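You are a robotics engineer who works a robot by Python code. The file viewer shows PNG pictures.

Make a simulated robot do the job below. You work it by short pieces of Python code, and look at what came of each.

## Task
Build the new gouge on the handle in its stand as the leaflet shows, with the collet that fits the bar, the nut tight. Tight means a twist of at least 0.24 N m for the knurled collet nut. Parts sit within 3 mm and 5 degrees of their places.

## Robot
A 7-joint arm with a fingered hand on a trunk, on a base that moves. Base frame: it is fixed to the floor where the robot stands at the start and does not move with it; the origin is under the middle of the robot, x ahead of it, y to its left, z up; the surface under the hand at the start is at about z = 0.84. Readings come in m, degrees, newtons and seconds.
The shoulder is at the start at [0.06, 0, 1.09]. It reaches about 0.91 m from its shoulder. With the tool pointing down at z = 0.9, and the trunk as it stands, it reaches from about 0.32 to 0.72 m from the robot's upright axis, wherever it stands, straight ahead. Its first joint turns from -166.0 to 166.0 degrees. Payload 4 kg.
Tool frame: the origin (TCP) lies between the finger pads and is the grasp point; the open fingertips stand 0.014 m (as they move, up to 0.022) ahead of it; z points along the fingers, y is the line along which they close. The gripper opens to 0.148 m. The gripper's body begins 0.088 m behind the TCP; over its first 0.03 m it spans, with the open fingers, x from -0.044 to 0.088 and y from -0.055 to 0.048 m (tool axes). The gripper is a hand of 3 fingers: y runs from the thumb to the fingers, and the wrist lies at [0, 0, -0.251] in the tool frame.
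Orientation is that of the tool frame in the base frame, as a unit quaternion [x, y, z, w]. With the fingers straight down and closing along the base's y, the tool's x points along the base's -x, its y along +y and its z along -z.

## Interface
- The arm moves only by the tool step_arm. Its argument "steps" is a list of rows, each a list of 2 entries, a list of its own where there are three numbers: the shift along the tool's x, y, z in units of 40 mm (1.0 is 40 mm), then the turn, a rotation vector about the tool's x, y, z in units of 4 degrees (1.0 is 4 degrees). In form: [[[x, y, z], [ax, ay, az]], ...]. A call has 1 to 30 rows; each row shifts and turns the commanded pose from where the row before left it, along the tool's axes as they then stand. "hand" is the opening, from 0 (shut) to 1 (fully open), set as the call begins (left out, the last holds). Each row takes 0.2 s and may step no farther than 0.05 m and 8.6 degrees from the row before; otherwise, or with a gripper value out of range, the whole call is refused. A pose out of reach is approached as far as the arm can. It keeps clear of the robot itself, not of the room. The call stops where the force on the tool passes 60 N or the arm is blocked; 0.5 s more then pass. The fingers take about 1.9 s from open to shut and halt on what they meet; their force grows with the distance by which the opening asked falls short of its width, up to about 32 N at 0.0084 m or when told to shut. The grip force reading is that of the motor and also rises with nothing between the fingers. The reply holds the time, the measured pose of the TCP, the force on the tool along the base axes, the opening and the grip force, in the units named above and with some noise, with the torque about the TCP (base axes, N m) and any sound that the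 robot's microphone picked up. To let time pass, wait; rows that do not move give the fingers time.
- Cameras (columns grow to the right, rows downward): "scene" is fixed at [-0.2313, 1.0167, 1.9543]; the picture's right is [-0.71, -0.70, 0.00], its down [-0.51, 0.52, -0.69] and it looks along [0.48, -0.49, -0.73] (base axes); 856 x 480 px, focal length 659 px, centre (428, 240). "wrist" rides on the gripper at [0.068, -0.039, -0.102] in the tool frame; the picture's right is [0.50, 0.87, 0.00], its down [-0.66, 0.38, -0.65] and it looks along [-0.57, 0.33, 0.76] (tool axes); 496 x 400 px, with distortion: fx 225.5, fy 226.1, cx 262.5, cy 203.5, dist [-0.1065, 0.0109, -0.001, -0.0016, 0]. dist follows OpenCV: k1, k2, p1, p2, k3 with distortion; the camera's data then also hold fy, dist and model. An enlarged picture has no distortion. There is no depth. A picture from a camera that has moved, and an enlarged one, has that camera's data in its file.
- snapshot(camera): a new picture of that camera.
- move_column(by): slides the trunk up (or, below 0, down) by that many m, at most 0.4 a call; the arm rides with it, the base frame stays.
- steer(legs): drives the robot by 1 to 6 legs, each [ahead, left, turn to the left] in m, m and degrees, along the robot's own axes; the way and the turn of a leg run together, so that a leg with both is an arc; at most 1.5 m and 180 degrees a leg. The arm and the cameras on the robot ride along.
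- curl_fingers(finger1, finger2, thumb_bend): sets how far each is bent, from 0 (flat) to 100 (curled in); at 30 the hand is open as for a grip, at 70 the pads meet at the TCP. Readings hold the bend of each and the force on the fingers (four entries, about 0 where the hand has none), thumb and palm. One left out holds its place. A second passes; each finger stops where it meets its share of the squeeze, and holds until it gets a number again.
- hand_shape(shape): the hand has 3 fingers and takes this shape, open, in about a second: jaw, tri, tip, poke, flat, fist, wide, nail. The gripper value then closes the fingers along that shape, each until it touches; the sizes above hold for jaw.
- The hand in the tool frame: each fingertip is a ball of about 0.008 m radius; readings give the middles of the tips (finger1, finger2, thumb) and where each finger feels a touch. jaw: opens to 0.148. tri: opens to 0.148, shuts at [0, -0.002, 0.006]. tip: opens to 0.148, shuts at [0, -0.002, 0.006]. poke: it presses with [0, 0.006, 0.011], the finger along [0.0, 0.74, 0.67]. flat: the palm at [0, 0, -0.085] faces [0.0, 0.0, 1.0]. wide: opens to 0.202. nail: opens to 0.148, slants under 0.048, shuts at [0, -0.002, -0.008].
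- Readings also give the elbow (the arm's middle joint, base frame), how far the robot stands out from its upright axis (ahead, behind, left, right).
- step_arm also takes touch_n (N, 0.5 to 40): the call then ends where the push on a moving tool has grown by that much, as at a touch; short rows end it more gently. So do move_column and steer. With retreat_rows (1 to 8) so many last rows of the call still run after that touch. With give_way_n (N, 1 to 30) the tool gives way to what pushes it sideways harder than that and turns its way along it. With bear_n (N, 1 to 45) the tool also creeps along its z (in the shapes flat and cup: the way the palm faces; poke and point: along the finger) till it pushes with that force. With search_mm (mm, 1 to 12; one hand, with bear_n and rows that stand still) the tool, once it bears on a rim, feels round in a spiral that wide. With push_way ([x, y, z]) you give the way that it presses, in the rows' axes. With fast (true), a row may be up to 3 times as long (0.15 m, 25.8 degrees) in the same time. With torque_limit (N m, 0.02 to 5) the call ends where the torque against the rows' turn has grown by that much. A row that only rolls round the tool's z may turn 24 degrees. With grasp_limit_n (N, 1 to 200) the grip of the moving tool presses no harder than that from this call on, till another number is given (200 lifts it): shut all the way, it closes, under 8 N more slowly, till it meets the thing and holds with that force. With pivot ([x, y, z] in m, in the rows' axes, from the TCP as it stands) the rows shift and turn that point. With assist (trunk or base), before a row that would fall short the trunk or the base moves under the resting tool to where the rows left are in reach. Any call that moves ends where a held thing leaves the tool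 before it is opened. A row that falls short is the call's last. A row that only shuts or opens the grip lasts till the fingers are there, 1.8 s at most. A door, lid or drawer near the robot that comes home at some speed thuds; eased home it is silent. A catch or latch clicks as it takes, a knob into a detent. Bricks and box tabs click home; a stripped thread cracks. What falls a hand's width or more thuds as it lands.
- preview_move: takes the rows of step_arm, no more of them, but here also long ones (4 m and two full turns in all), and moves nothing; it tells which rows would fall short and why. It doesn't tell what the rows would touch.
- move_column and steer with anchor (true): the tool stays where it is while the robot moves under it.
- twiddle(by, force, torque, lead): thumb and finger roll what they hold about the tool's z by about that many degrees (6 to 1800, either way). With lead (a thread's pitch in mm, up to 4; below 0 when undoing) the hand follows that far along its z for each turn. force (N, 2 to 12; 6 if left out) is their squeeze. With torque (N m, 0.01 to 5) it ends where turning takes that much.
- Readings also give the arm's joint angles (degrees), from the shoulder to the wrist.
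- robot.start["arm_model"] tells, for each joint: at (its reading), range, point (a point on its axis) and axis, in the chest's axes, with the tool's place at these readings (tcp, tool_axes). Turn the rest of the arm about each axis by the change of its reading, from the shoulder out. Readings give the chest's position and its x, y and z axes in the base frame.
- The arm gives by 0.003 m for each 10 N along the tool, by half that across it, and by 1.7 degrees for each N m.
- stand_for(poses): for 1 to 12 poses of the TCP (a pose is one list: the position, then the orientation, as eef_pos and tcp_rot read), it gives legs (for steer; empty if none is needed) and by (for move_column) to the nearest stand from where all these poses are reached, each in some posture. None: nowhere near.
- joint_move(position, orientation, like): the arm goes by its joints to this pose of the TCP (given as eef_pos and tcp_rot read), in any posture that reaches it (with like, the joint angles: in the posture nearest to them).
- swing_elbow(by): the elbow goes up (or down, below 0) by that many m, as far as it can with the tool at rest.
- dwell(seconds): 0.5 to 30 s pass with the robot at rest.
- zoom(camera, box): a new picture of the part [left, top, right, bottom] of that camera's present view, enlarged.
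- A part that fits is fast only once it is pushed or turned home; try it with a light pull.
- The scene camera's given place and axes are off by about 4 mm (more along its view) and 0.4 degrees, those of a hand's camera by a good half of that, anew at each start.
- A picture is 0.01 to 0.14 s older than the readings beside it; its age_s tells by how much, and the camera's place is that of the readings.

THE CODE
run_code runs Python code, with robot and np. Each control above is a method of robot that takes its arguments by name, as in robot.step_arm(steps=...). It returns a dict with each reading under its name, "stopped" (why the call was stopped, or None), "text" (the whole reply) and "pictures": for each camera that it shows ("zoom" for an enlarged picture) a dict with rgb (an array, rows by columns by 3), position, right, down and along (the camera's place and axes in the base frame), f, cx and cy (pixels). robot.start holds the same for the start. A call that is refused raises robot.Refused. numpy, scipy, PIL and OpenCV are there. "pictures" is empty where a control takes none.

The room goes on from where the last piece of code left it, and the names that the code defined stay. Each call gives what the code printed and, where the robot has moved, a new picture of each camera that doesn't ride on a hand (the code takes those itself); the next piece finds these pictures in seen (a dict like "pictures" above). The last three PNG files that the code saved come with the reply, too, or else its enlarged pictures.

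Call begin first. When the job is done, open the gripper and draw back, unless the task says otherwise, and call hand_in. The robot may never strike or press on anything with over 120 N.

Request:
begin()

```text
The code runs in /workdir/runs/start0.
time_s: 0.0
eef_pos: [0.3567, 0.1722, 1.2089]
tcp_rot: [0.0, 1.0, 0.001, 0.0]
ft_force: [-0.9, 0.2, -0.4]
wrist_torque: [0.01, 0.01, -0.04]
opening: 0.1478
finger_force: 0.2
shape: jaw
bend: [30.0, 30.0, 30.0]
finger forces: [0.0, 0.0, 0.0, 0.0, 0.0, 0.0]
fingertips: [[0.0713, 0.0409, 0.0064], [-0.0712, 0.0407, 0.0058], [-0.0004, -0.0817, 0.0056]]
joint angles: [-2.7, -3.3, 26.0, 93.8, 1.5, 89.2, -61.4]
elbow: [0.0712, 0.0188, 1.4277]
trunk travel left (down, up): [-0.525, 0.065]
robot x, y, heading: [-0.0, -0.0001, -0.0]
stands out: [0.439, 0.285, 0.342, 0.261]
chest position: [0.0001, -0.0005, 1.0903]
chest axes: [[1.0, 0.0, 0.0], [0.0, 1.0, -0.0001], [0.0, 0.0001, 1.0]]
at 0 s; pictures: scene
```

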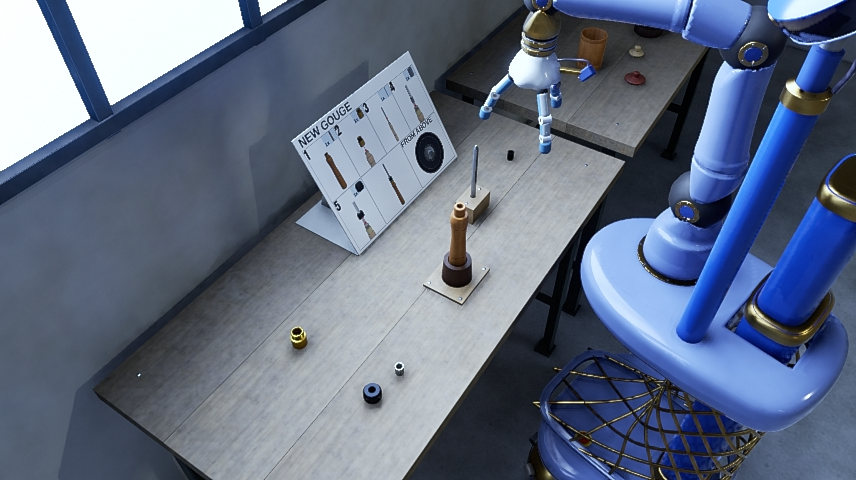

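```python
from PIL import Image
import cv2
print(robot.start.keys())
print(robot.start['arm_model'])
def save(p,name):
    Image.fromarray(p['rgb']).save(name)
r=robot.zoom(camera='scene',box=[280,40,480,260]); save(r['pictures']['zoom'],'a.png'); print(r['pictures']['zoom']['rgb'].shape)
r=robot.zoom(camera='scene',box=[410,130,530,310]); save(r['pictures']['zoom'],'b.png')
r=robot.zoom(camera='scene',box=[270,310,430,420]); save(r['pictures']['zoom'],'c.png')
print({k:v for k,v in r['pictures']['zoom'].items() if k!='rgb'})
```

```text
dict_keys(['stopped', 'text', 'time_s', 'eef_pos', 'tcp_rot', 'ft_force', 'wrist_torque', 'opening', 'finger_force', 'shape', 'bend', 'finger forces', 'fingertips', 'joint angles', 'elbow', 'trunk travel left (down, up)', 'robot x, y, heading', 'stands out', 'chest position', 'chest axes', 'pictures', 'arm_model'])
{'at': [-2.68, -3.35, 26.02, 93.75, 1.49, 89.25, -61.36], 'range': [[-164.0, 164.0], [-84.0, 118.0], [-147.0, 147.0], [2.0, 147.0], [-164.0, 164.0], [-115.0, 115.0], [-172.0, 172.0]], 'point': [[0.06, -0.0001, -0.1617], [0.06, -0.0001, 0.0002], [0.0541, -0.0004, 0.101], [0.0723, 0.0165, 0.3381], [0.1631, 0.0671, 0.3733], [0.3561, 0.1725, 0.3705], [0.3561, 0.1725, 0.3005]], 'axis': [[0.0, 0.0001, -1.0], [-0.0468, 0.9989, 0.0001], [-0.0583, -0.0028, 0.9983], [-0.4794, 0.8772, -0.0255], [0.8776, 0.4792, -0.0129], [-0.4793, 0.8777, 0.0004], [0.0, 0.0005, -1.0]], 'slides': [False, False, False, False, False, False, False], 'tcp': [0.3561, 0.1726, 0.1198], 'tool_axes': [[-1.0, 0.0001, 0.0], [0.0001, 1.0, 0.0005], [0.0, 0.0005, -1.0]]}
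(480, 856, 3)
{'position': array([-0.2313,  1.0167,  1.9543]), 'right': array([-0.7106, -0.7036,  0.    ]), 'down': array([-0.5113,  0.5163, -0.687 ]), 'along': array([ 0.4834, -0.4882, -0.7266]), 'f': 2877.4, 'cx': 768.4, 'cy': -305.5, 'age_s': 0.036}
at 0 s; pictures: a.png, b.png, c.png
```

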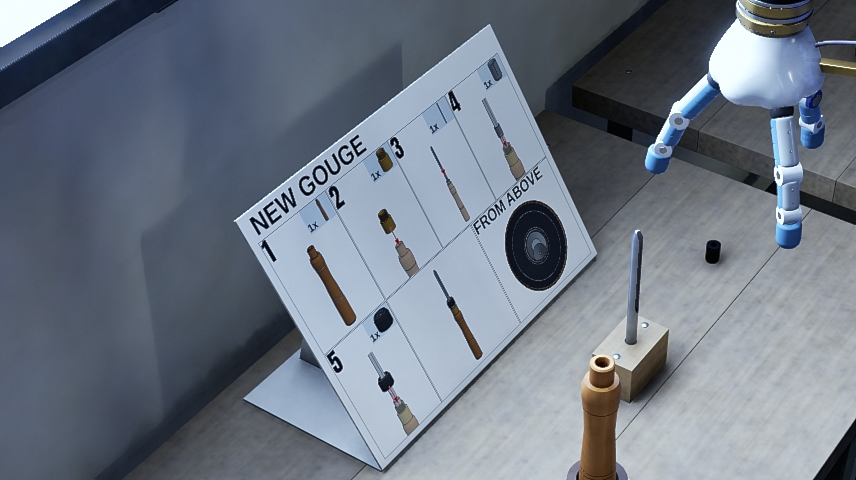

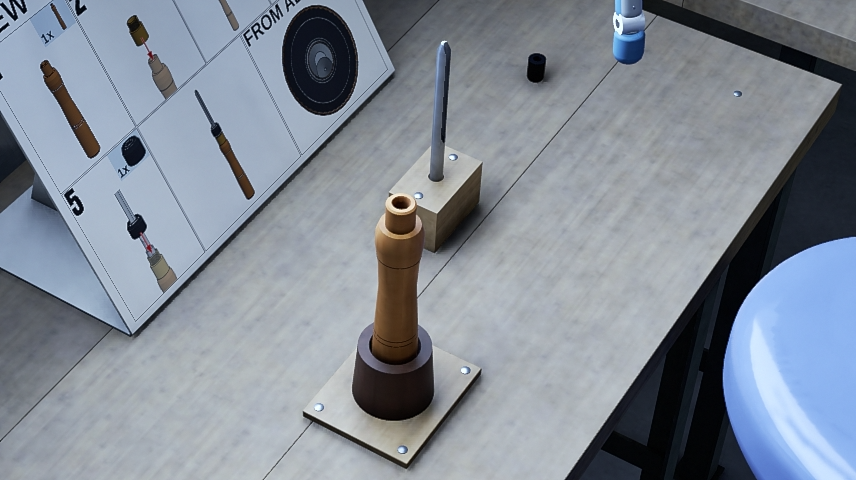

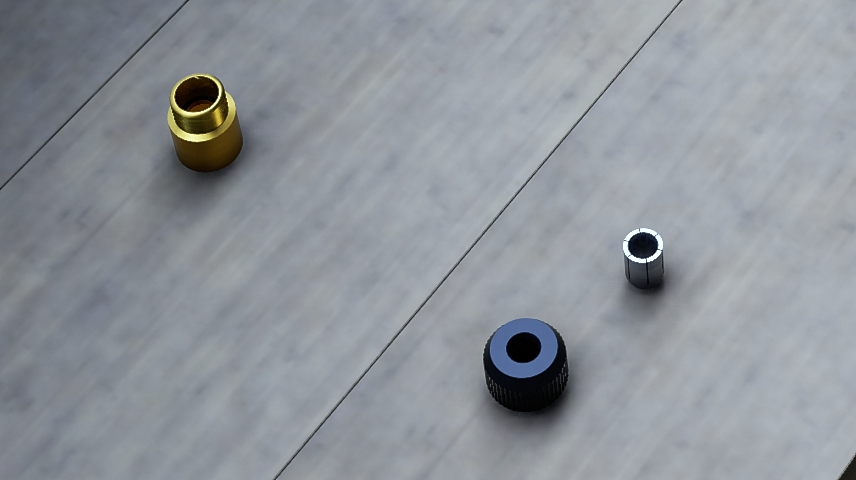

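```python
r=robot.zoom(camera='scene',box=[290,100,400,180]); save(r['pictures']['zoom'],'a.png')
r=robot.zoom(camera='scene',box=[350,60,470,180]); save(r['pictures']['zoom'],'b.png')
r=robot.snapshot(camera='wrist'); save(r['pictures']['wrist'],'c.png')
print({k:v for k,v in r['pictures']['wrist'].items() if k!='rgb'})
```

```text
{'position': array([0.2888, 0.1326, 1.3102]), 'right': array([-4.997e-01,  8.662e-01, -3.000e-04]), 'down': array([0.6555, 0.3784, 0.6536]), 'along': array([ 0.5663,  0.3264, -0.7569]), 'f': 225.5, 'cx': 262.5, 'cy': 203.5, 'fy': 226.1, 'dist': array([-0.1065,  0.0109, -0.001 , -0.0016,  0.    ]), 'model': 'radial', 'age_s': 0.044}
at 0 s; pictures: a.png, b.png, c.png
```

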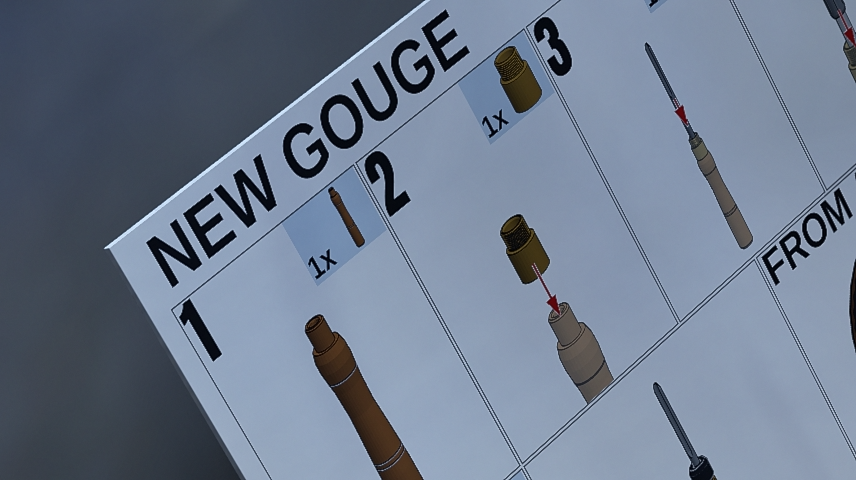

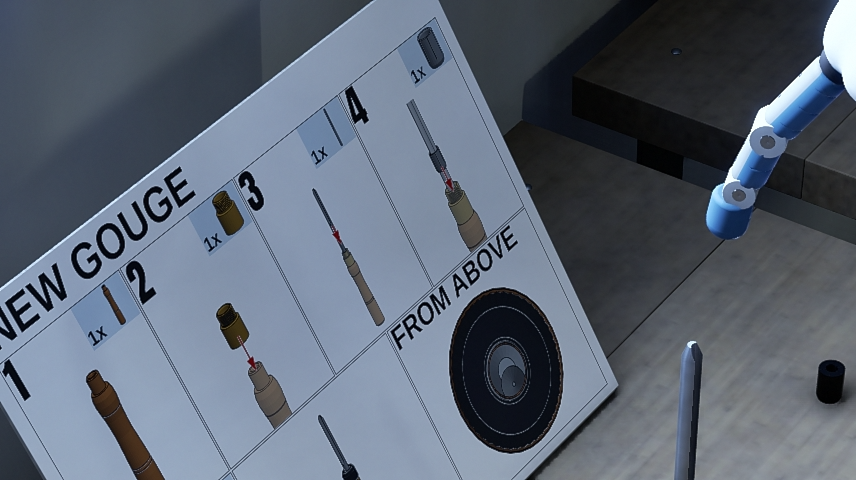

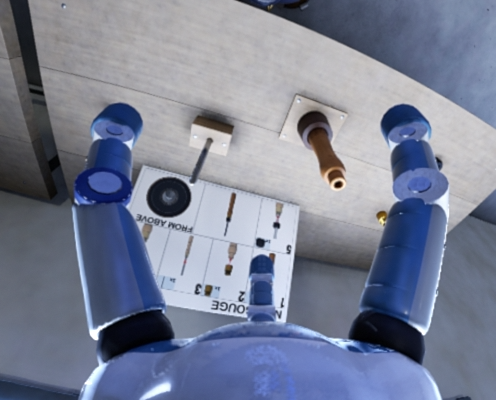

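```python
r=robot.zoom(camera='wrist',box=[120,160,310,330]); p=r['pictures']['zoom']; Image.fromarray(p['rgb'][::-1,::-1]).save('a.png'); print(p['rgb'].shape, {k:v for k,v in p.items() if k!='rgb'})
r=robot.zoom(camera='scene',box=[395,115,465,185]); save(r['pictures']['zoom'],'b.png')
r=robot.zoom(camera='scene',box=[325,160,425,250]); save(r['pictures']['zoom'],'c.png')
```

```text
(394, 496, 3) {'position': array([0.2888, 0.1326, 1.3102]), 'right': array([-4.997e-01,  8.662e-01, -3.000e-04]), 'down': array([0.6555, 0.3784, 0.6536]), 'along': array([ 0.5663,  0.3264, -0.7569]), 'f': 486.2, 'cx': 361.1, 'cy': 97.7, 'age_s': 0.044}
at 0 s; pictures: a.png, b.png, c.png
```

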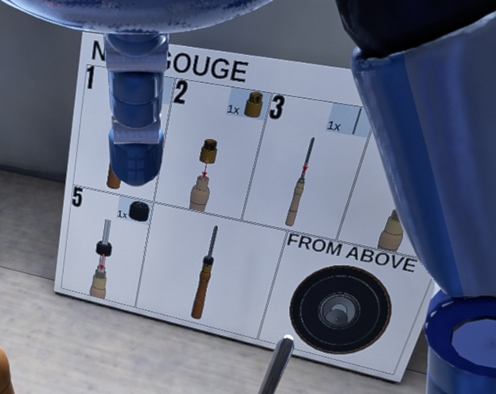

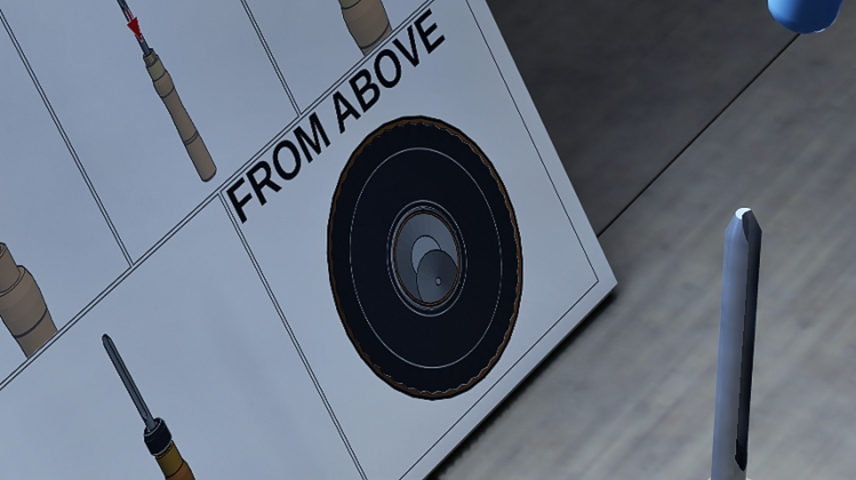

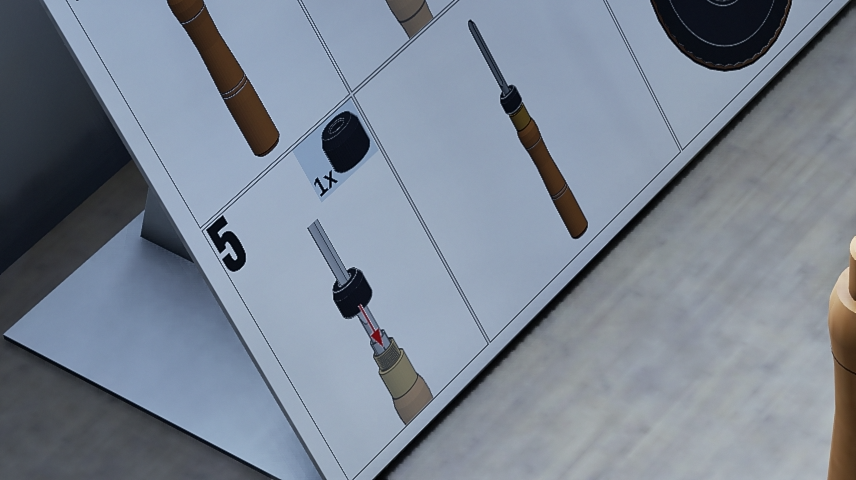

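```python
from scipy.spatial.transform import Rotation as Rot
import time
def ray(p,u,v):
    if 'dist' in p and p.get('dist') is not None:
        K=np.array([[p['f'],0,p['cx']],[0,p.get('fy',p['f']),p['cy']],[0,0,1]])
        xy=cv2.undistortPointsIter(np.array([[[u,v]]],float),K,np.array(p['dist'],float),None,None,(cv2.TERM_CRITERIA_COUNT|cv2.TERM_CRITERIA_EPS,100,1e-9))[0,0]
        x,y=xy
    else:
        x=(u-p['cx'])/p['f']; y=(v-p['cy'])/p['f']
    d=np.array(p['right'])*x+np.array(p['down'])*y+np.array(p['along'])
    return np.array(p['position']),d/np.linalg.norm(d)
def onz(p,u,v,z):
    o,d=ray(p,u,v); return o+d*(z-o[2])/d[2]
def proj(p,X):
    X=np.array(X)-p['position']; c=np.array([X@p['right'],X@p['down'],X@p['along']])
    x,y=c[0]/c[2],c[1]/c[2]
    if 'dist' in p and p.get('dist') is not None:
        k1,k2,p1,p2,k3=p['dist']; r2=x*x+y*y; k=1+k1*r2+k2*r2*r2+k3*r2**3
        x,y=x*k+2*p1*x*y+p2*(r2+2*x*x), y*k+p1*(r2+2*y*y)+2*p2*x*y
    return np.array([p['cx']+p['f']*x,p['cy']+p.get('fy',p['f'])*y])
def tri(rays):
    A=np.zeros((3,3));b=np.zeros(3)
    for o,d in rays:
        M=np.eye(3)-np.outer(d,d);A+=M;b+=M@o
    X=np.linalg.solve(A,b)
    return X,[float(np.linalg.norm(np.cross(X-o,d))) for o,d in rays]
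S=robot.start['pictures']['scene']
np.set_printoptions(precision=4,suppress=True)
for n,(u,v) in dict(brass=(299,342),nut=(373,397),silver=(399.5,372),black=(510,158),stand=(457,283),block=(473,210)).items():
    print(n,onz(S,u,v,0.84))
W=robot.snapshot(camera='wrist')['pictures']['wrist']
print('handle top',tri([ray(S,460,206),ray(W,338,184)]))
print('bar top',tri([ray(S,476,146),ray(W,193,181)]))
print('brass top',tri([ray(S,297,331),ray(W,383,219)]))
# enlarged
Z={}
for n,b in dict(brass=[275,315,323,361],nut=[350,370,396,416],silver=[378,348,422,390],black=[488,135,532,175]).items():
    Z[n]=robot.zoom(camera='scene',box=b)['pictures']['zoom']; print(n,Z[n]['f'],Z[n]['rgb'].shape)
im=np.hstack([Z[n]['rgb'][:,228:628] for n in Z]); Image.fromarray(im).save('a.png')
```

```text
brass [0.4956 0.6545 0.84  ]
nut [0.2956 0.6329 0.84  ]
silver [0.2997 0.5597 0.84  ]
black [ 0.5657 -0.0954  0.84  ]
stand [0.3737 0.3154 0.84  ]
block [0.5029 0.1198 0.84  ]
handle top (array([0.3867, 0.3083, 1.0636]), [0.004613480675758887, 0.004613480675759204])
bar top (array([0.4921, 0.1385, 1.0541]), [0.0007300527731686788, 0.0007300527731691397])
brass top (array([0.499 , 0.6506, 0.8692]), [0.0013068994270189654, 0.001306899427019023])
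brass 6880.6 (480, 856, 3)
nut 6880.6 (480, 856, 3)
silver 7535.9 (480, 856, 3)
black 7912.7 (480, 856, 3)
at 0 s; pictures: a.png
```

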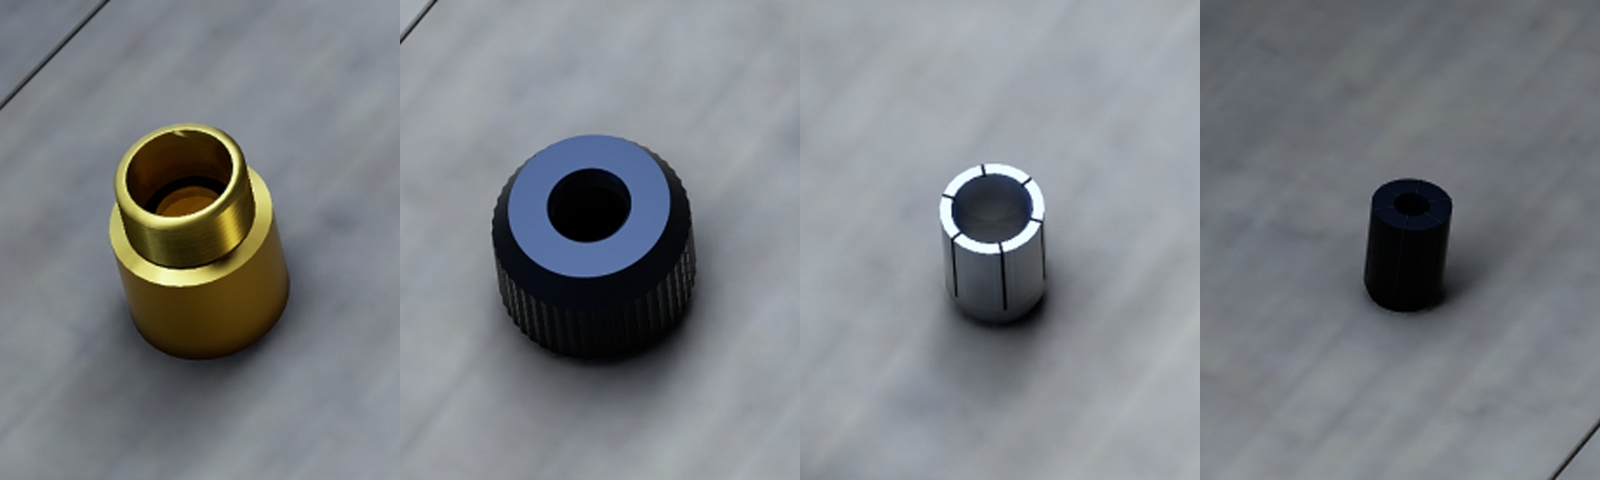

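```python
for u,v in [(626,161),(405,480),(95,390),(440,90)]: print(onz(S,u,v,0.84))
Z['bar']=robot.zoom(camera='scene',box=[440,138,510,228])['pictures']['zoom']; save(Z['bar'],'a.png')
Z['htop']=robot.zoom(camera='scene',box=[435,195,485,245])['pictures']['zoom']; save(Z['htop'],'b.png')
Z['leaf']=robot.zoom(camera='scene',box=[280,40,480,260])['pictures']['zoom']
# leaflet corners in scene px
def z2s(p,u,v): return proj(S,ray(p,u,v)[0]+ray(p,u,v)[1])
cs=np.array([z2s(Z['leaf'],*c) for c in [(235,221),(491,24),(597,254),(383,468)]]); print(cs)
Wd,Hd=1500,1060
out=np.zeros((Hd,Wd,3),np.uint8); best=np.zeros((Hd,Wd))
for cx_ in (330,420):
  for cy_ in (70,115,160,205,245):
    p=robot.zoom(camera='scene',box=[cx_-62,cy_-35,cx_+62,cy_+35])['pictures']['zoom']
    c=np.array([proj(p,ray(S,*q)[0]+ray(S,*q)[1]) for q in cs],np.float32)
    H=cv2.getPerspectiveTransform(c,np.float32([[0,0],[Wd,0],[Wd,Hd],[0,Hd]]))
    g=p['rgb'].astype(float); g=np.clip(g*200/np.percentile(g,90),0,255).astype(np.uint8)
    w=cv2.warpPerspective(g,H,(Wd,Hd),flags=cv2.INTER_CUBIC); m=cv2.warpPerspective(np.ones(g.shape[:2],np.float32),H,(Wd,Hd))
    out[m>0.99]=w[m>0.99]
Image.fromarray(out).save('c.png')
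```

```text
[ 0.3417 -0.3     0.84  ]
[0.1362 0.7021 0.84  ]
[0.6849 0.9972 0.84  ]
[ 0.9152 -0.1916  0.84  ]
[[291.54   141.2378]
 [408.8712  50.9556]
 [457.4623 156.3725]
 [359.3815 254.4488]]
at 0 s; pictures: a.png, b.png, c.png
```

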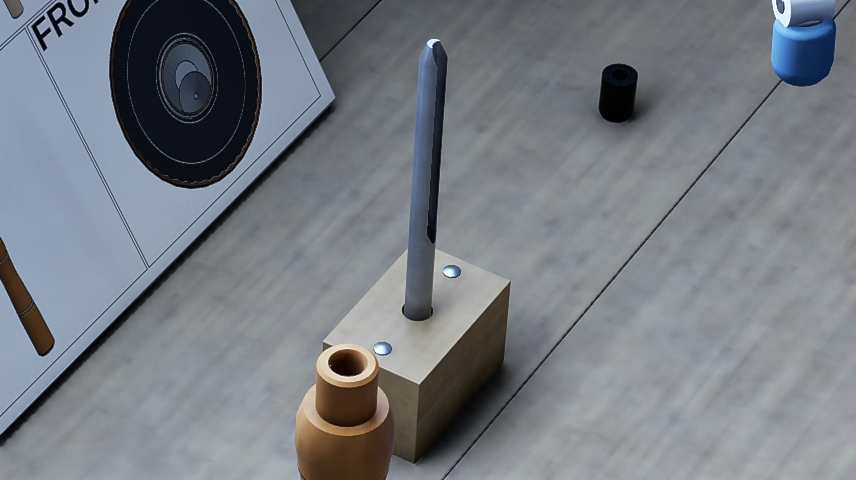

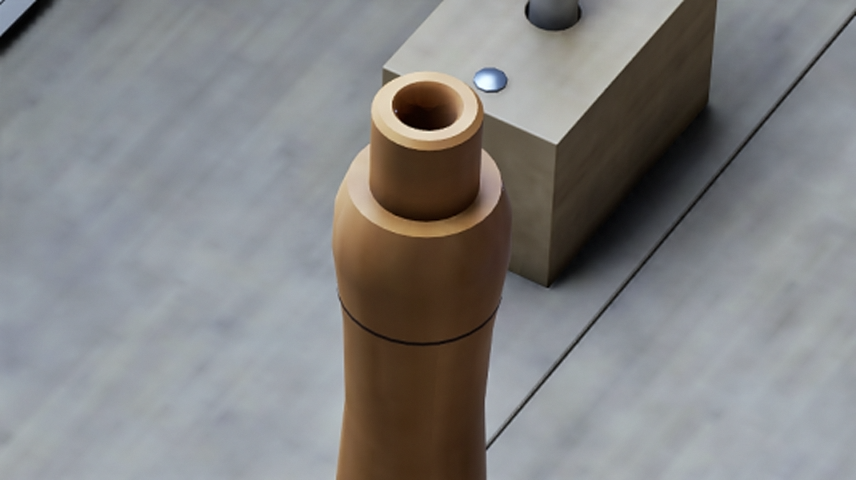

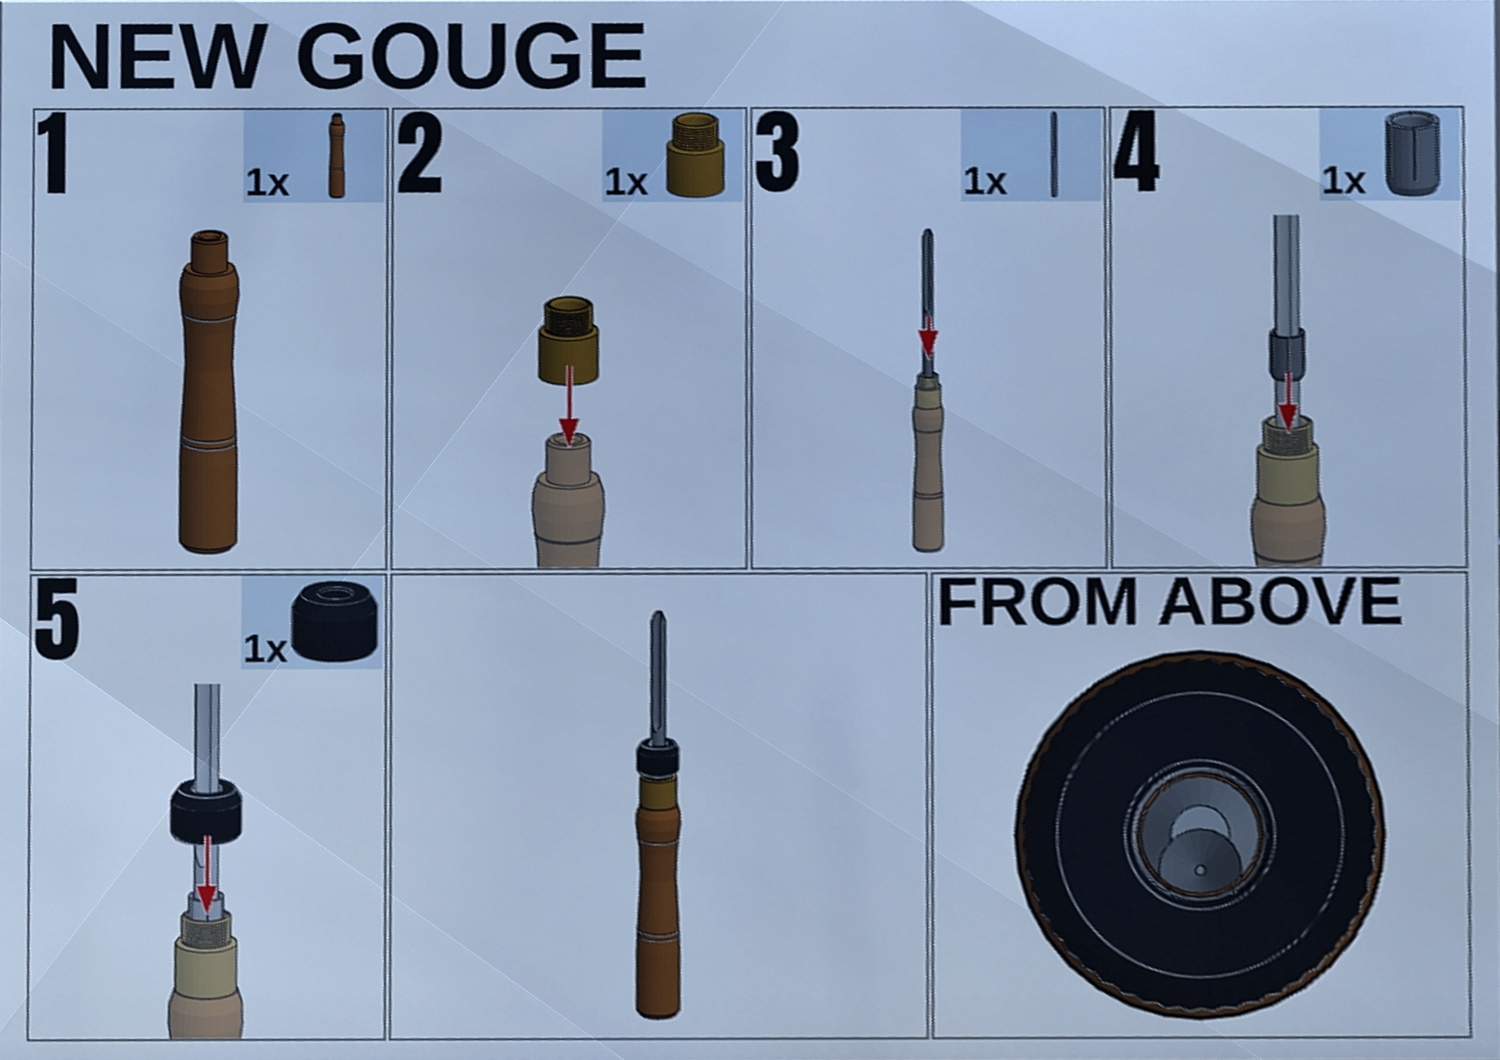

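```python
def show(r,keys=('stopped','eef_pos','ft_force','wrist_torque','opening','finger_force','bend','finger forces','fingertips')):
    print(' | '.join(f"{k}: {r.get(k)}" for k in keys))
FK={}
ims=[]
for b in [30,35,40,45,50,55,60,65,70]:
    r=robot.curl_fingers(finger1=b,finger2=b,thumb_bend=b)
    FK[b]=np.array(r['fingertips']); print(b,r['bend'],r['fingertips'],r['opening'],r['finger_force'],r['finger forces'])
    if b in (30,50,60,70):
        ims.append(robot.zoom(camera='scene',box=[470,10,610,160])['pictures']['zoom']['rgb'][:,200:656])
Image.fromarray(np.hstack(ims)).save('a.png')
print(r['text'])
```

```text
30 [30.0, 30.0, 30.0] [[0.0713, 0.0409, 0.0064], [-0.0712, 0.0407, 0.0058], [-0.0004, -0.0817, 0.0056]] 0.1265 0.0 [0.0, 0.0, 0.0, 0.0, 0.1, 0.1]
35 [35.0, 35.0, 35.0] [[0.0625, 0.035, 0.0053], [-0.0629, 0.0363, 0.0058], [0.0006, -0.0725, 0.0067]] 0.1105 0.0 [0.0, 0.1, 0.0, 0.1, 0.0, 0.0]
40 [40.0, 40.0, 39.0] [[0.0551, 0.0317, 0.0054], [-0.0549, 0.0317, 0.0056], [0.0003, -0.0638, 0.0054]] 0.0947 0.1 [0.0, 0.0, 0.0, 0.0, 0.1, 0.0]
45 [45.0, 45.0, 44.0] [[0.0469, 0.0275, 0.0061], [-0.0469, 0.0264, 0.0067], [-0.0003, -0.0559, 0.006]] 0.0795 0.1 [0.1, 0.0, 0.1, 0.0, 0.0, 0.0]
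50 [50.0, 50.0, 50.0] [[0.0391, 0.023, 0.0064], [-0.0387, 0.0235, 0.0056], [0.0003, -0.0446, 0.0065]] 0.0634 0.2 [0.0, 0.0, 0.0, 0.0, 0.1, 0.0]
55 [55.0, 55.0, 55.0] [[0.0311, 0.0167, 0.006], [-0.0316, 0.0187, 0.0059], [0.0002, -0.0363, 0.0061]] 0.0475 0.2 [0.1, 0.1, 0.0, 0.1, 0.0, 0.0]
60 [60.0, 60.0, 60.0] [[0.0229, 0.0133, 0.0064], [-0.0227, 0.0132, 0.0059], [-0.0001, -0.0266, 0.0064]] 0.031 0.1 [0.1, 0.0, 0.0, 0.0, 0.1, 0.1]
65 [65.0, 65.0, 65.0] [[0.0157, 0.0079, 0.0062], [-0.0156, 0.0078, 0.0058], [0.0008, -0.0166, 0.0061]] 0.0148 0.1 [0.0, 0.1, 0.0, 0.0, 0.0, 0.0]
70 [69.0, 69.0, 70.0] [[0.008, 0.0049, 0.006], [-0.0076, 0.0051, 0.0054], [0.0, -0.0095, 0.0061]] 0.0004 0.0 [0.0, 0.0, 0.1, 0.1, 0.0, 0.0]
time_s: 8.2
eef_pos: [0.3567, 0.1722, 1.2089]
tcp_rot: [0.0, 1.0, 0.001, 0.0]
ft_force: [-0.7, 0.5, -0.2]
mean force: [0.05, 0.25, 0.31]
wrist_torque: [0.0, -0.01, -0.02]
opening: 0.0004
finger_force: 0.0
shape: fingers
bend: [69.0, 69.0, 70.0]
finger forces: [0.0, 0.0, 0.1, 0.1, 0.0, 0.0]
fingertips: [[0.008, 0.0049, 0.006], [-0.0076, 0.0051, 0.0054], [0.0, -0.0095, 0.0061]]
joint angles: [-2.7, -3.3, 26.0, 93.8, 1.5, 89.2, -61.4]
elbow: [0.0712, 0.0188, 1.4277]
trunk travel left (down, up): [-0.525, 0.065]
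robot x, y, heading: [-0.0, -0.0001, -0.0]
stands out: [0.407, 0.285, 0.342, 0.261]
chest position: [0.0001, -0.0005, 1.0903]
chest axes: [[1.0, 0.0, 0.0], [0.0, 1.0, -0.0001], [0.0, 0.0001, 1.0]]
at 8 s; pictures: scene, a.png
```

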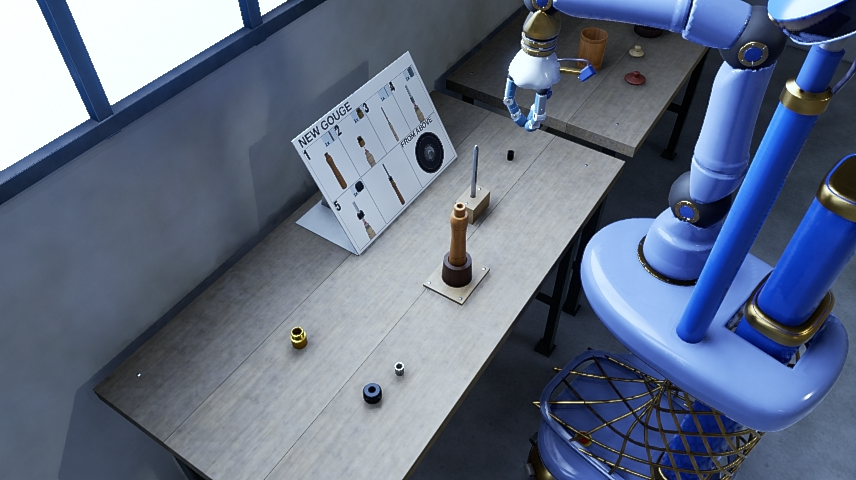

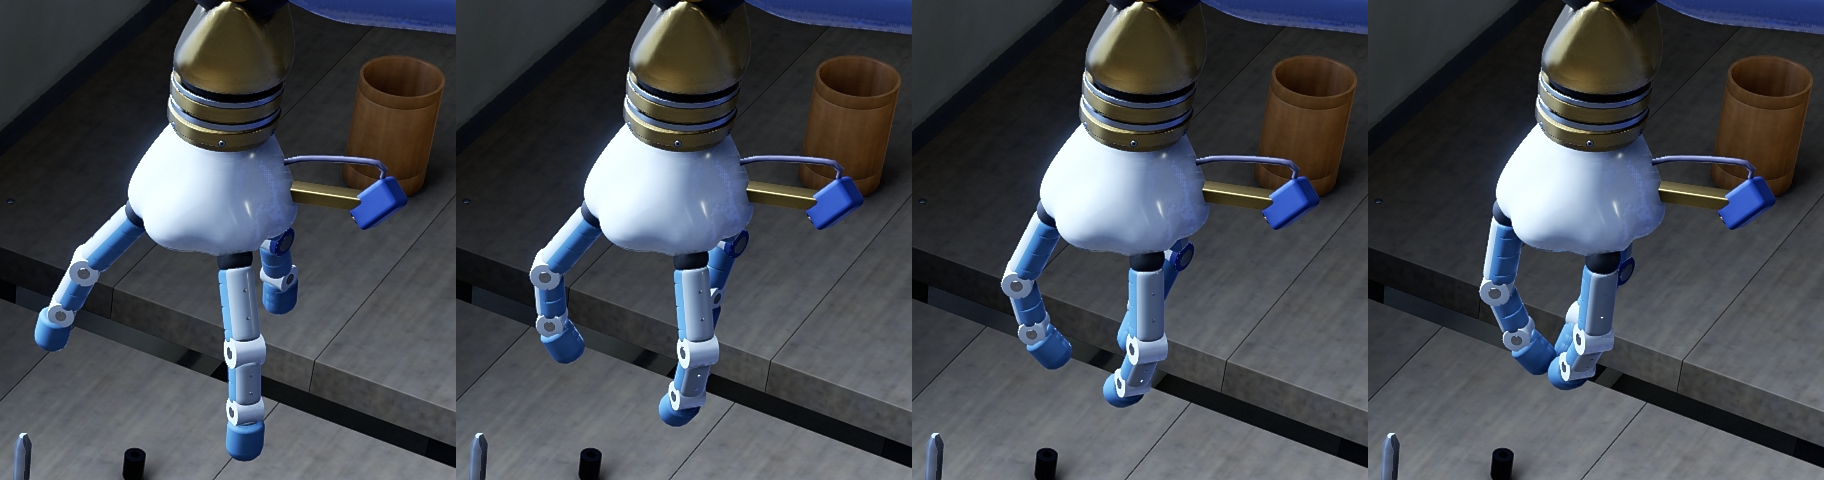

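```python
r=robot.hand_shape(shape='jaw')
r=robot.steer(legs=[[-0.062,0.295,0]])
print(r['text'])
```

```text
time_s: 12.2
eef_pos: [0.2906, 0.4701, 1.2093]
tcp_rot: [-0.001, 1.0, 0.001, 0.0]
ft_force: [0.2, -0.1, -0.4]
wrist_torque: [0.0, 0.03, -0.02]
opening: 0.148
finger_force: 0.1
shape: jaw
bend: [30.0, 30.0, 30.0]
finger forces: [0.0, 0.0, 0.0, 0.0, 0.1, 0.1]
fingertips: [[0.0703, 0.0415, 0.0061], [-0.071, 0.0407, 0.0059], [-0.0005, -0.0824, 0.0056]]
joint angles: [-2.7, -3.3, 26.0, 93.8, 1.5, 89.2, -61.4]
elbow: [0.0049, 0.3137, 1.4285]
trunk travel left (down, up): [-0.525, 0.065]
robot x, y, heading: [-0.067, 0.2983, 0.2]
stands out: [0.439, 0.316, 0.343, 0.298]
chest position: [-0.0649, 0.2968, 1.0901]
chest axes: [[1.0, 0.0009, 0.0], [-0.0009, 1.0, -0.0004], [0.0, 0.0004, 1.0]]
at 12 s; pictures: scene
```

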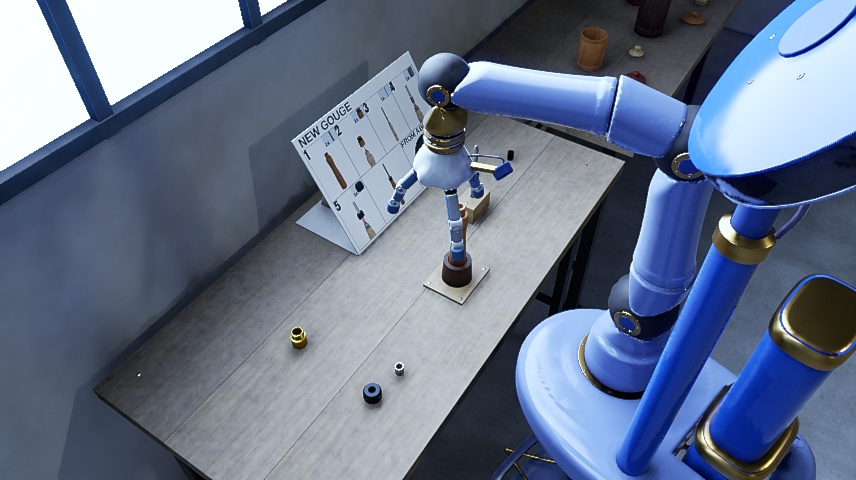

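```python
R0=Rot.from_matrix(np.diag([-1.,1,-1]))
def Rd(yaw): return Rot.from_euler('z',yaw,degrees=True)*R0
last=r
def pose(r=None):
    r=r or last
    return np.array(r['eef_pos'],float),Rot.from_quat(r['tcp_rot'])
def call(name,**kw):
    global last
    r=getattr(robot,name)(**kw)
    if 'eef_pos' in r: last=r
    return r
def mkrows(p0,Ra,p1,Rb,ds=0.03,da=6.):
    rv=(Ra.inv()*Rb).as_rotvec()
    n=max(1,int(np.ceil(max(np.linalg.norm(p1-p0)/ds,np.degrees(np.linalg.norm(rv))/da)-1e-9)))
    rows=[];Rc=Ra
    for i in range(n):
        rows.append([list(map(float,Rc.inv().apply((p1-p0)/n)/0.04)),list(map(float,np.degrees(rv/n)/4))])
        Rc=Rc*Rot.from_rotvec(rv/n)
    return rows
ZR=[[0,0,0],[0,0,0]]
def goto(p1,Rb=None,ds=0.03,da=6.,fix=True,**kw):
    p0,Ra=pose(); Rb=Ra if Rb is None else Rb; p1=np.array(p1,float)
    rows=mkrows(p0,Ra,p1,Rb,ds,da)
    for i in range(0,len(rows),30):
        r=call('step_arm',steps=rows[i:i+30],**kw)
        if r['stopped']: print('STOPPED',r['stopped']); return r
    if fix:
        p0,Ra=pose()
        e=np.linalg.norm(p0-p1); ea=np.degrees((Ra.inv()*Rb).magnitude())
        if e>0.01 or ea>3: print('far off',e,ea)
        elif e>0.0005 or ea>0.3:
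            r=call('step_arm',steps=mkrows(p0,Ra,p1,Rb))
    return r
def wsnap(): return robot.snapshot(camera='wrist')['pictures']['wrist']
def wzoom(X,half=30,W=None):
    W=W or wsnap(); u,v=proj(W,X)
    b=[max(0,u-half*1.24),max(0,v-half),min(496,u+half*1.24),min(400,v+half)]
    return robot.zoom(camera='wrist',box=[float(x) for x in b])['pictures']['zoom']
def szoom(X,half=25):
    u,v=proj(S,X)
    return robot.zoom(camera='scene',box=[float(u-half*1.783),float(v-half),float(u+half*1.783),float(v+half)])['pictures']['zoom']
HT=np.array([0.385,0.309,1.06])
V=[]
for yaw in (0,-60,-120):
    r=goto([0.385,0.309,1.11],Rd(yaw)) if yaw else (goto([0.385,0.309,1.2],Rd(0)),goto([0.385,0.309,1.11],Rd(0)))[1]
    print(r['eef_pos'],r['tcp_rot'],r['joint angles'])
    call('dwell',seconds=0.5)
    W=wsnap(); z=wzoom(HT,34,W); V.append((last,W,z))
Image.fromarray(np.hstack([v[1]['rgb'] for v in V])).save('a.png')
Image.fromarray(np.hstack([v[2]['rgb'][:394] for v in V])).save('b.png')
```

```text
[0.3853, 0.3091, 1.1117] [-0.001, 1.0, 0.001, -0.001] [9.3, 6.1, 12.0, 100.9, -1.3, 73.2, -87.0]
[0.3863, 0.309, 1.1109] [0.497, 0.868, 0.0, 0.0] [5.9, 6.0, 8.3, 101.0, -0.9, 73.1, -27.7]
[0.384, 0.3089, 1.1102] [0.867, 0.499, -0.001, -0.001] [2.7, 5.9, 4.7, 101.2, -0.5, 73.2, 32.3]
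at 24 s; pictures: scene, a.png, b.png
```

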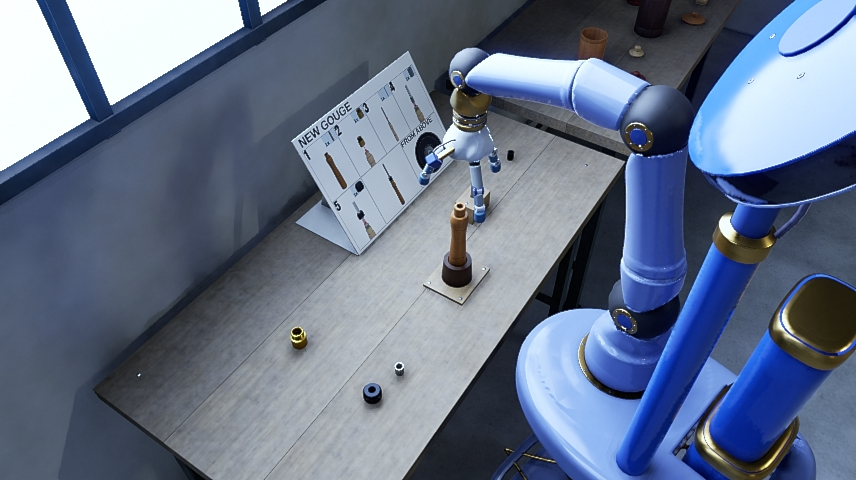

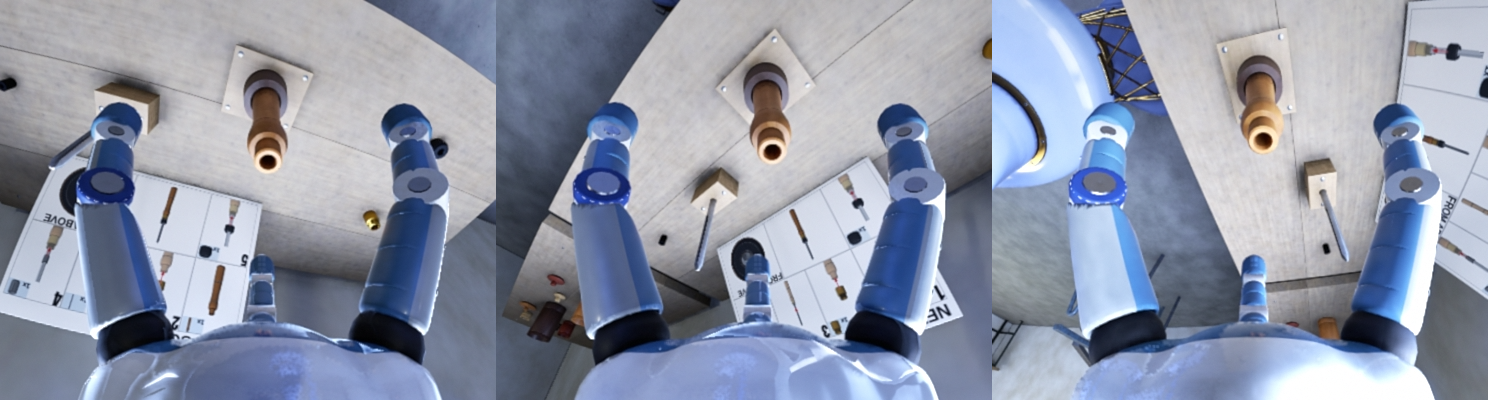

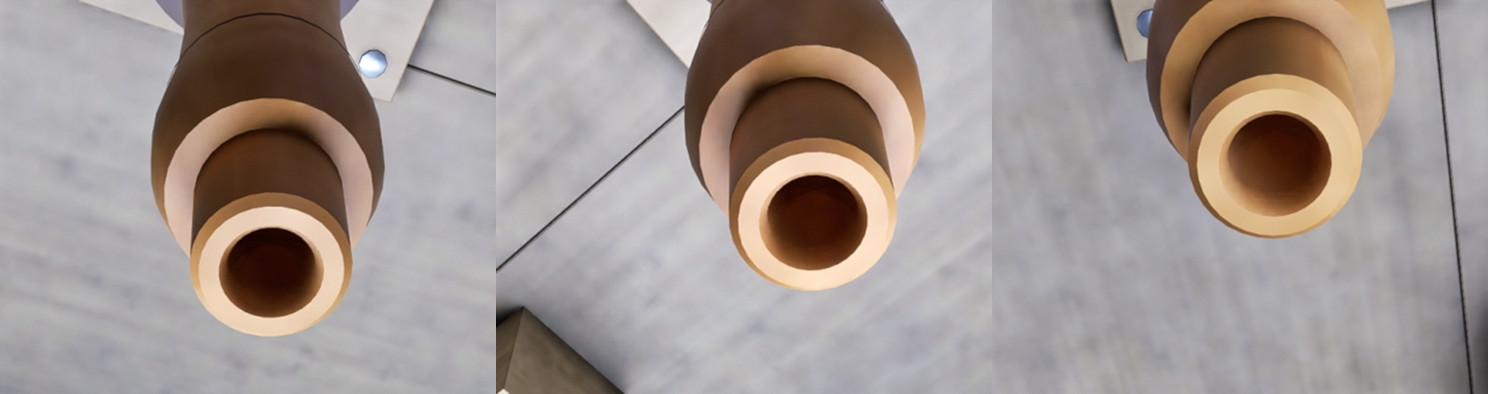

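```python
print(tri([ray(V[0][2],271.5,272),ray(V[1][2],317,222),ray(V[2][2],282,163)]))
CMD=[None,None]
def sync():
    r=call('dwell',seconds=0.5); CMD[0],CMD[1]=pose(r); return r
def go(p1,Rb=None,ds=0.03,da=6.,**kw):
    "relative to the tracked commanded pose"
    p0,Ra=CMD; Rb=Ra if Rb is None else Rb; p1=np.array(p1,float)
    rows=mkrows(p0,Ra,p1,Rb,ds,da)
    for i in range(0,len(rows),30):
        r=call('step_arm',steps=rows[i:i+30],**kw)
        if r['stopped']:
            print('STOPPED',r['stopped']); CMD[0],CMD[1]=pose(r); return r
    CMD[0],CMD[1]=p1,Rb
    return r
def err():
    p,R=pose(); return (p-CMD[0])*1000,np.degrees((R*CMD[1].inv()).as_rotvec())
sync()
HT=np.array([0.378,0.312,1.06])
for p,yaw in [([0.378,0.312,1.10],-180),([0.378,0.312,1.10],-235),([0.33,0.312,1.11],-120),([0.378,0.36,1.16],-60),([0.43,0.312,1.11],0),([0.378,0.312,1.10],55)]:
    r=go(p,Rd(yaw)) 
    e1=err(); call('dwell',seconds=0.5)
    print(last['eef_pos'],e1,err(),r['joint angles'])
    W=wsnap(); z=wzoom(HT,34,W); V.append((last,W,z))
Image.fromarray(np.vstack([np.hstack([v[2]['rgb'][:390] for v in V[3:6]]),np.hstack([v[2]['rgb'][:390] for v in V[6:9]])])).save('b.png')
```

```text
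(array([0.3898, 0.3161, 1.0646]), [0.0005948788373292232, 0.0002700900651793647, 0.0005962552260628673])
[0.3776, 0.313, 1.1007] (array([-0.5,  1. ,  0.8]), array([ 0.    , -0.3438, -0.1146])) (array([-0.4,  1. ,  0.7]), array([ 0.    , -0.3438, -0.    ])) [-0.7, 4.9, 1.7, 104.2, -0.2, 70.6, 92.7]
[0.3805, 0.3106, 1.0985] (array([ 2.5, -1.4, -1.5]), array([-0.0042, -0.2561, -0.1277])) (array([ 2.5, -1.4, -1.5]), array([-0.0042, -0.2562, -0.0261])) [-3.2, 5.3, -1.2, 103.9, 0.1, 70.5, 147.0]
[0.3311, 0.3112, 1.1101] (array([ 0.9, -0.7,  0.1]), array([-0.2669, -0.6833,  0.5129])) (array([ 1.1, -0.8,  0.1]), array([-0.3243, -0.5841,  0.2572])) [-2.6, -3.4, 0.0, 112.0, -0.3, 70.9, 32.3]
[0.3789, 0.3607, 1.1593] (array([ 1.1,  0.9, -0.5]), array([ 0.0266, -0.4122,  0.4108])) (array([ 0.9,  0.7, -0.7]), array([-0.0307, -0.5114,  0.4108])) [-6.0, 4.4, 3.6, 94.0, -0.3, 81.1, -20.7]
[0.4326, 0.3114, 1.1097] (array([ 2.1, -0.3,  0. ]), array([ 0.    , -0.4584,  0.4584])) (array([ 2.6, -0.6, -0.3]), array([ 0.    , -0.3438,  0.2292])) [2.5, 13.5, 5.3, 91.5, -1.2, 74.7, -87.4]
[0.3799, 0.3098, 1.0991] (array([ 1.8, -2.2, -1.1]), array([-0.1991, -0.362 ,  0.5384])) (array([ 1.9, -2.2, -0.9]), array([-0.0974, -0.3091,  0.2823])) [7.2, 5.2, 10.0, 104.0, -1.1, 70.5, -142.3]
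at 44 s; pictures: scene, b.png
```

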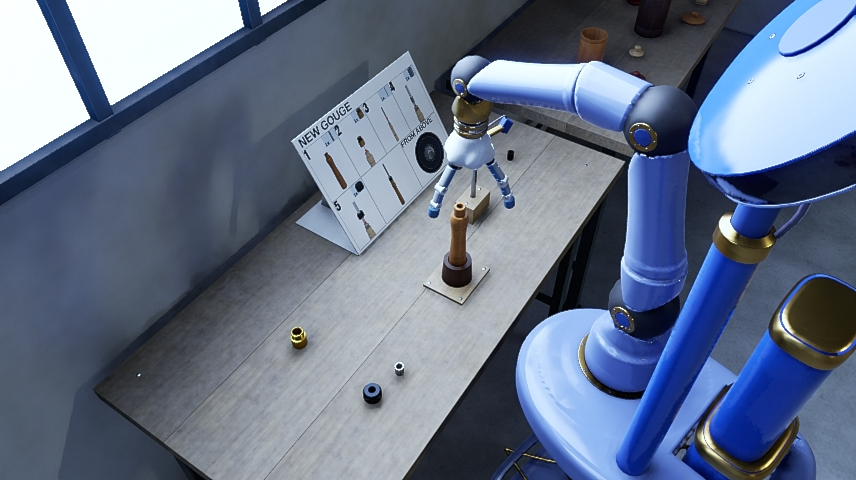

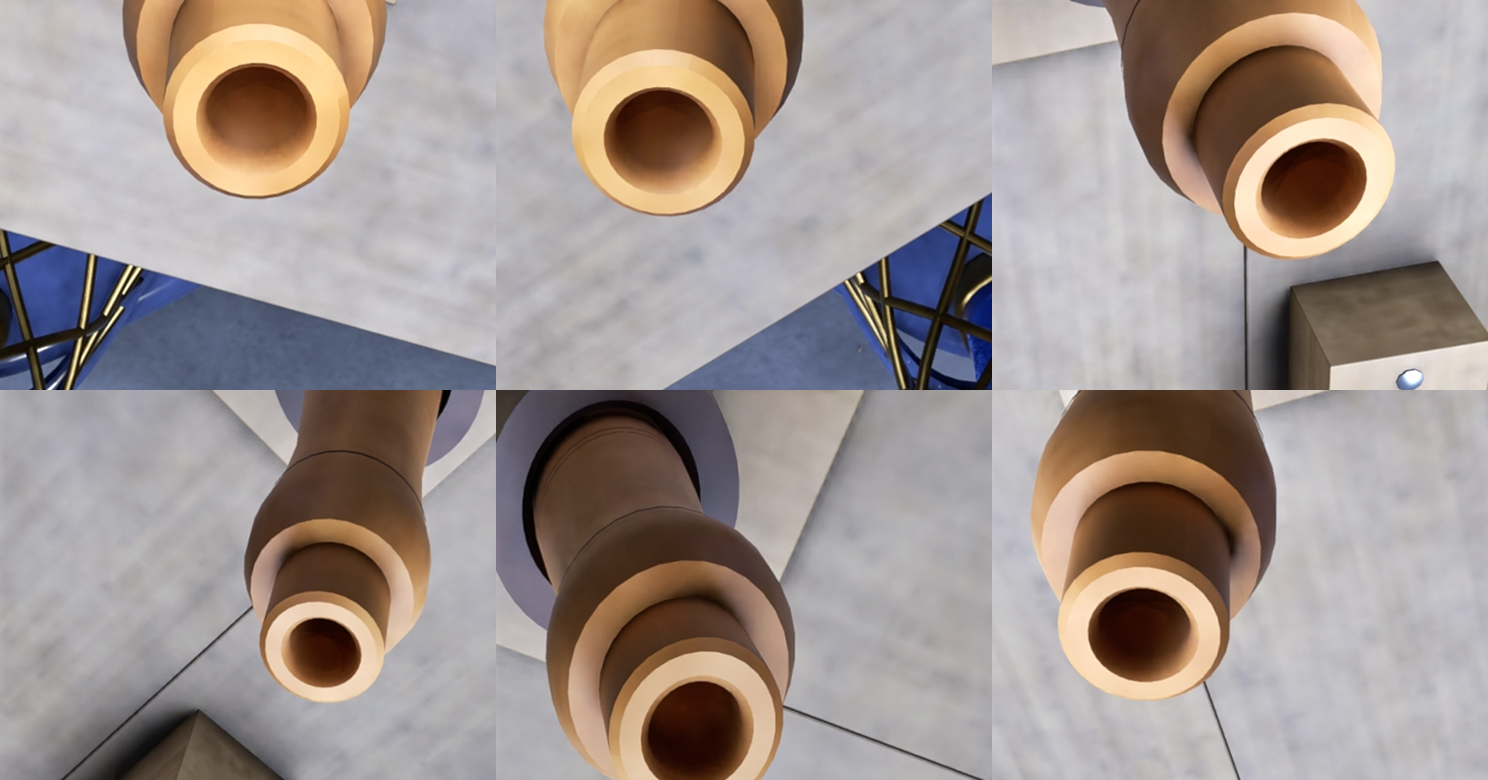

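```python
from scipy.optimize import least_squares
uv=[(271.5,272),(317,222),(282,163),(257,117),(166,137),(321.5,188),(321.5,262),(199,341),(151.5,245)]
print(tri([ray(v[2],*q) for v,q in zip(V,uv)]))
def corr(p,c):
    M=np.array([p['right'],p['down'],p['along']]).T
    M2=M@Rot.from_rotvec(c[3:6]).as_matrix()
    q=dict(p); q['position']=np.array(p['position'])+M@c[:3]; q['right'],q['down'],q['along']=M2.T
    return q
def res(x):
    X=x[:3];c=x[3:]
    out=[]
    for v,q in zip(V,uv):
        o,d=ray(corr(v[2],c),*q); out+=list(np.cross(X-o,d)/0.0003)
    return np.r_[out,c[:3]/0.0015,c[3:]/np.radians(0.2)]
s=least_squares(res,np.r_[0.39,0.316,1.064,np.zeros(6)],x_scale=0.001); print(s.x, np.degrees(s.x[6:])); print((res(s.x)[:27].reshape(-1,3)*0.3).round(2))
print(np.sqrt(np.diag(np.linalg.inv(s.jac.T@s.jac))))
for v in V:
    p,R=pose(v[0]); W=v[1]
    print(R.inv().apply(W['position']-p),R.inv().apply(W['along']))
```

```text
(array([0.3903, 0.3162, 1.0632]), [0.0005722254049459462, 0.0003016790302266163, 0.0011517986219261658, 0.0014379239044043648, 0.0009290347913404702, 0.0031377602569860868, 0.0019303283704634874, 0.0017624515990068356, 0.000517640451640162])
[ 0.3905  0.3166  1.0556  0.0009 -0.0018 -0.0017  0.009  -0.0025 -0.0013] [ 0.5146 -0.1457 -0.0741]
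[[ 0.15 -0.17  0.02]
 [ 0.32 -0.33  0.22]
 [-0.29  0.46 -0.22]
 [ 0.36  0.42 -0.24]
 [-0.27 -0.88 -0.13]
 [-0.3   0.25 -0.24]
 [-0.07 -0.72  0.26]
 [ 0.17  0.53  0.19]
 [-0.44  0.2   0.07]]
[0.0001 0.0001 0.0017 0.0005 0.0011 0.0012 0.0028 0.0027 0.0027]
[ 0.067  -0.0401 -0.1004] [-0.5642  0.325   0.7591]
[ 0.0671 -0.0404 -0.1008] [-0.5664  0.3251  0.7573]
[ 0.0664 -0.0384 -0.1013] [-0.5666  0.3249  0.7571]
[ 0.0679 -0.0381 -0.1004] [-0.5663  0.3257  0.7571]
[ 0.0685 -0.0395 -0.1019] [-0.5667  0.326   0.7566]
[ 0.0668 -0.0388 -0.1006] [-0.5646  0.3262  0.7581]
[ 0.0661 -0.0394 -0.1026] [-0.5655  0.325   0.758 ]
[ 0.0691 -0.0402 -0.101 ] [-0.5663  0.3274  0.7564]
[ 0.0681 -0.0398 -0.1011] [-0.566   0.3266  0.7569]
at 44 s; pictures: none, as the robot has not moved
```

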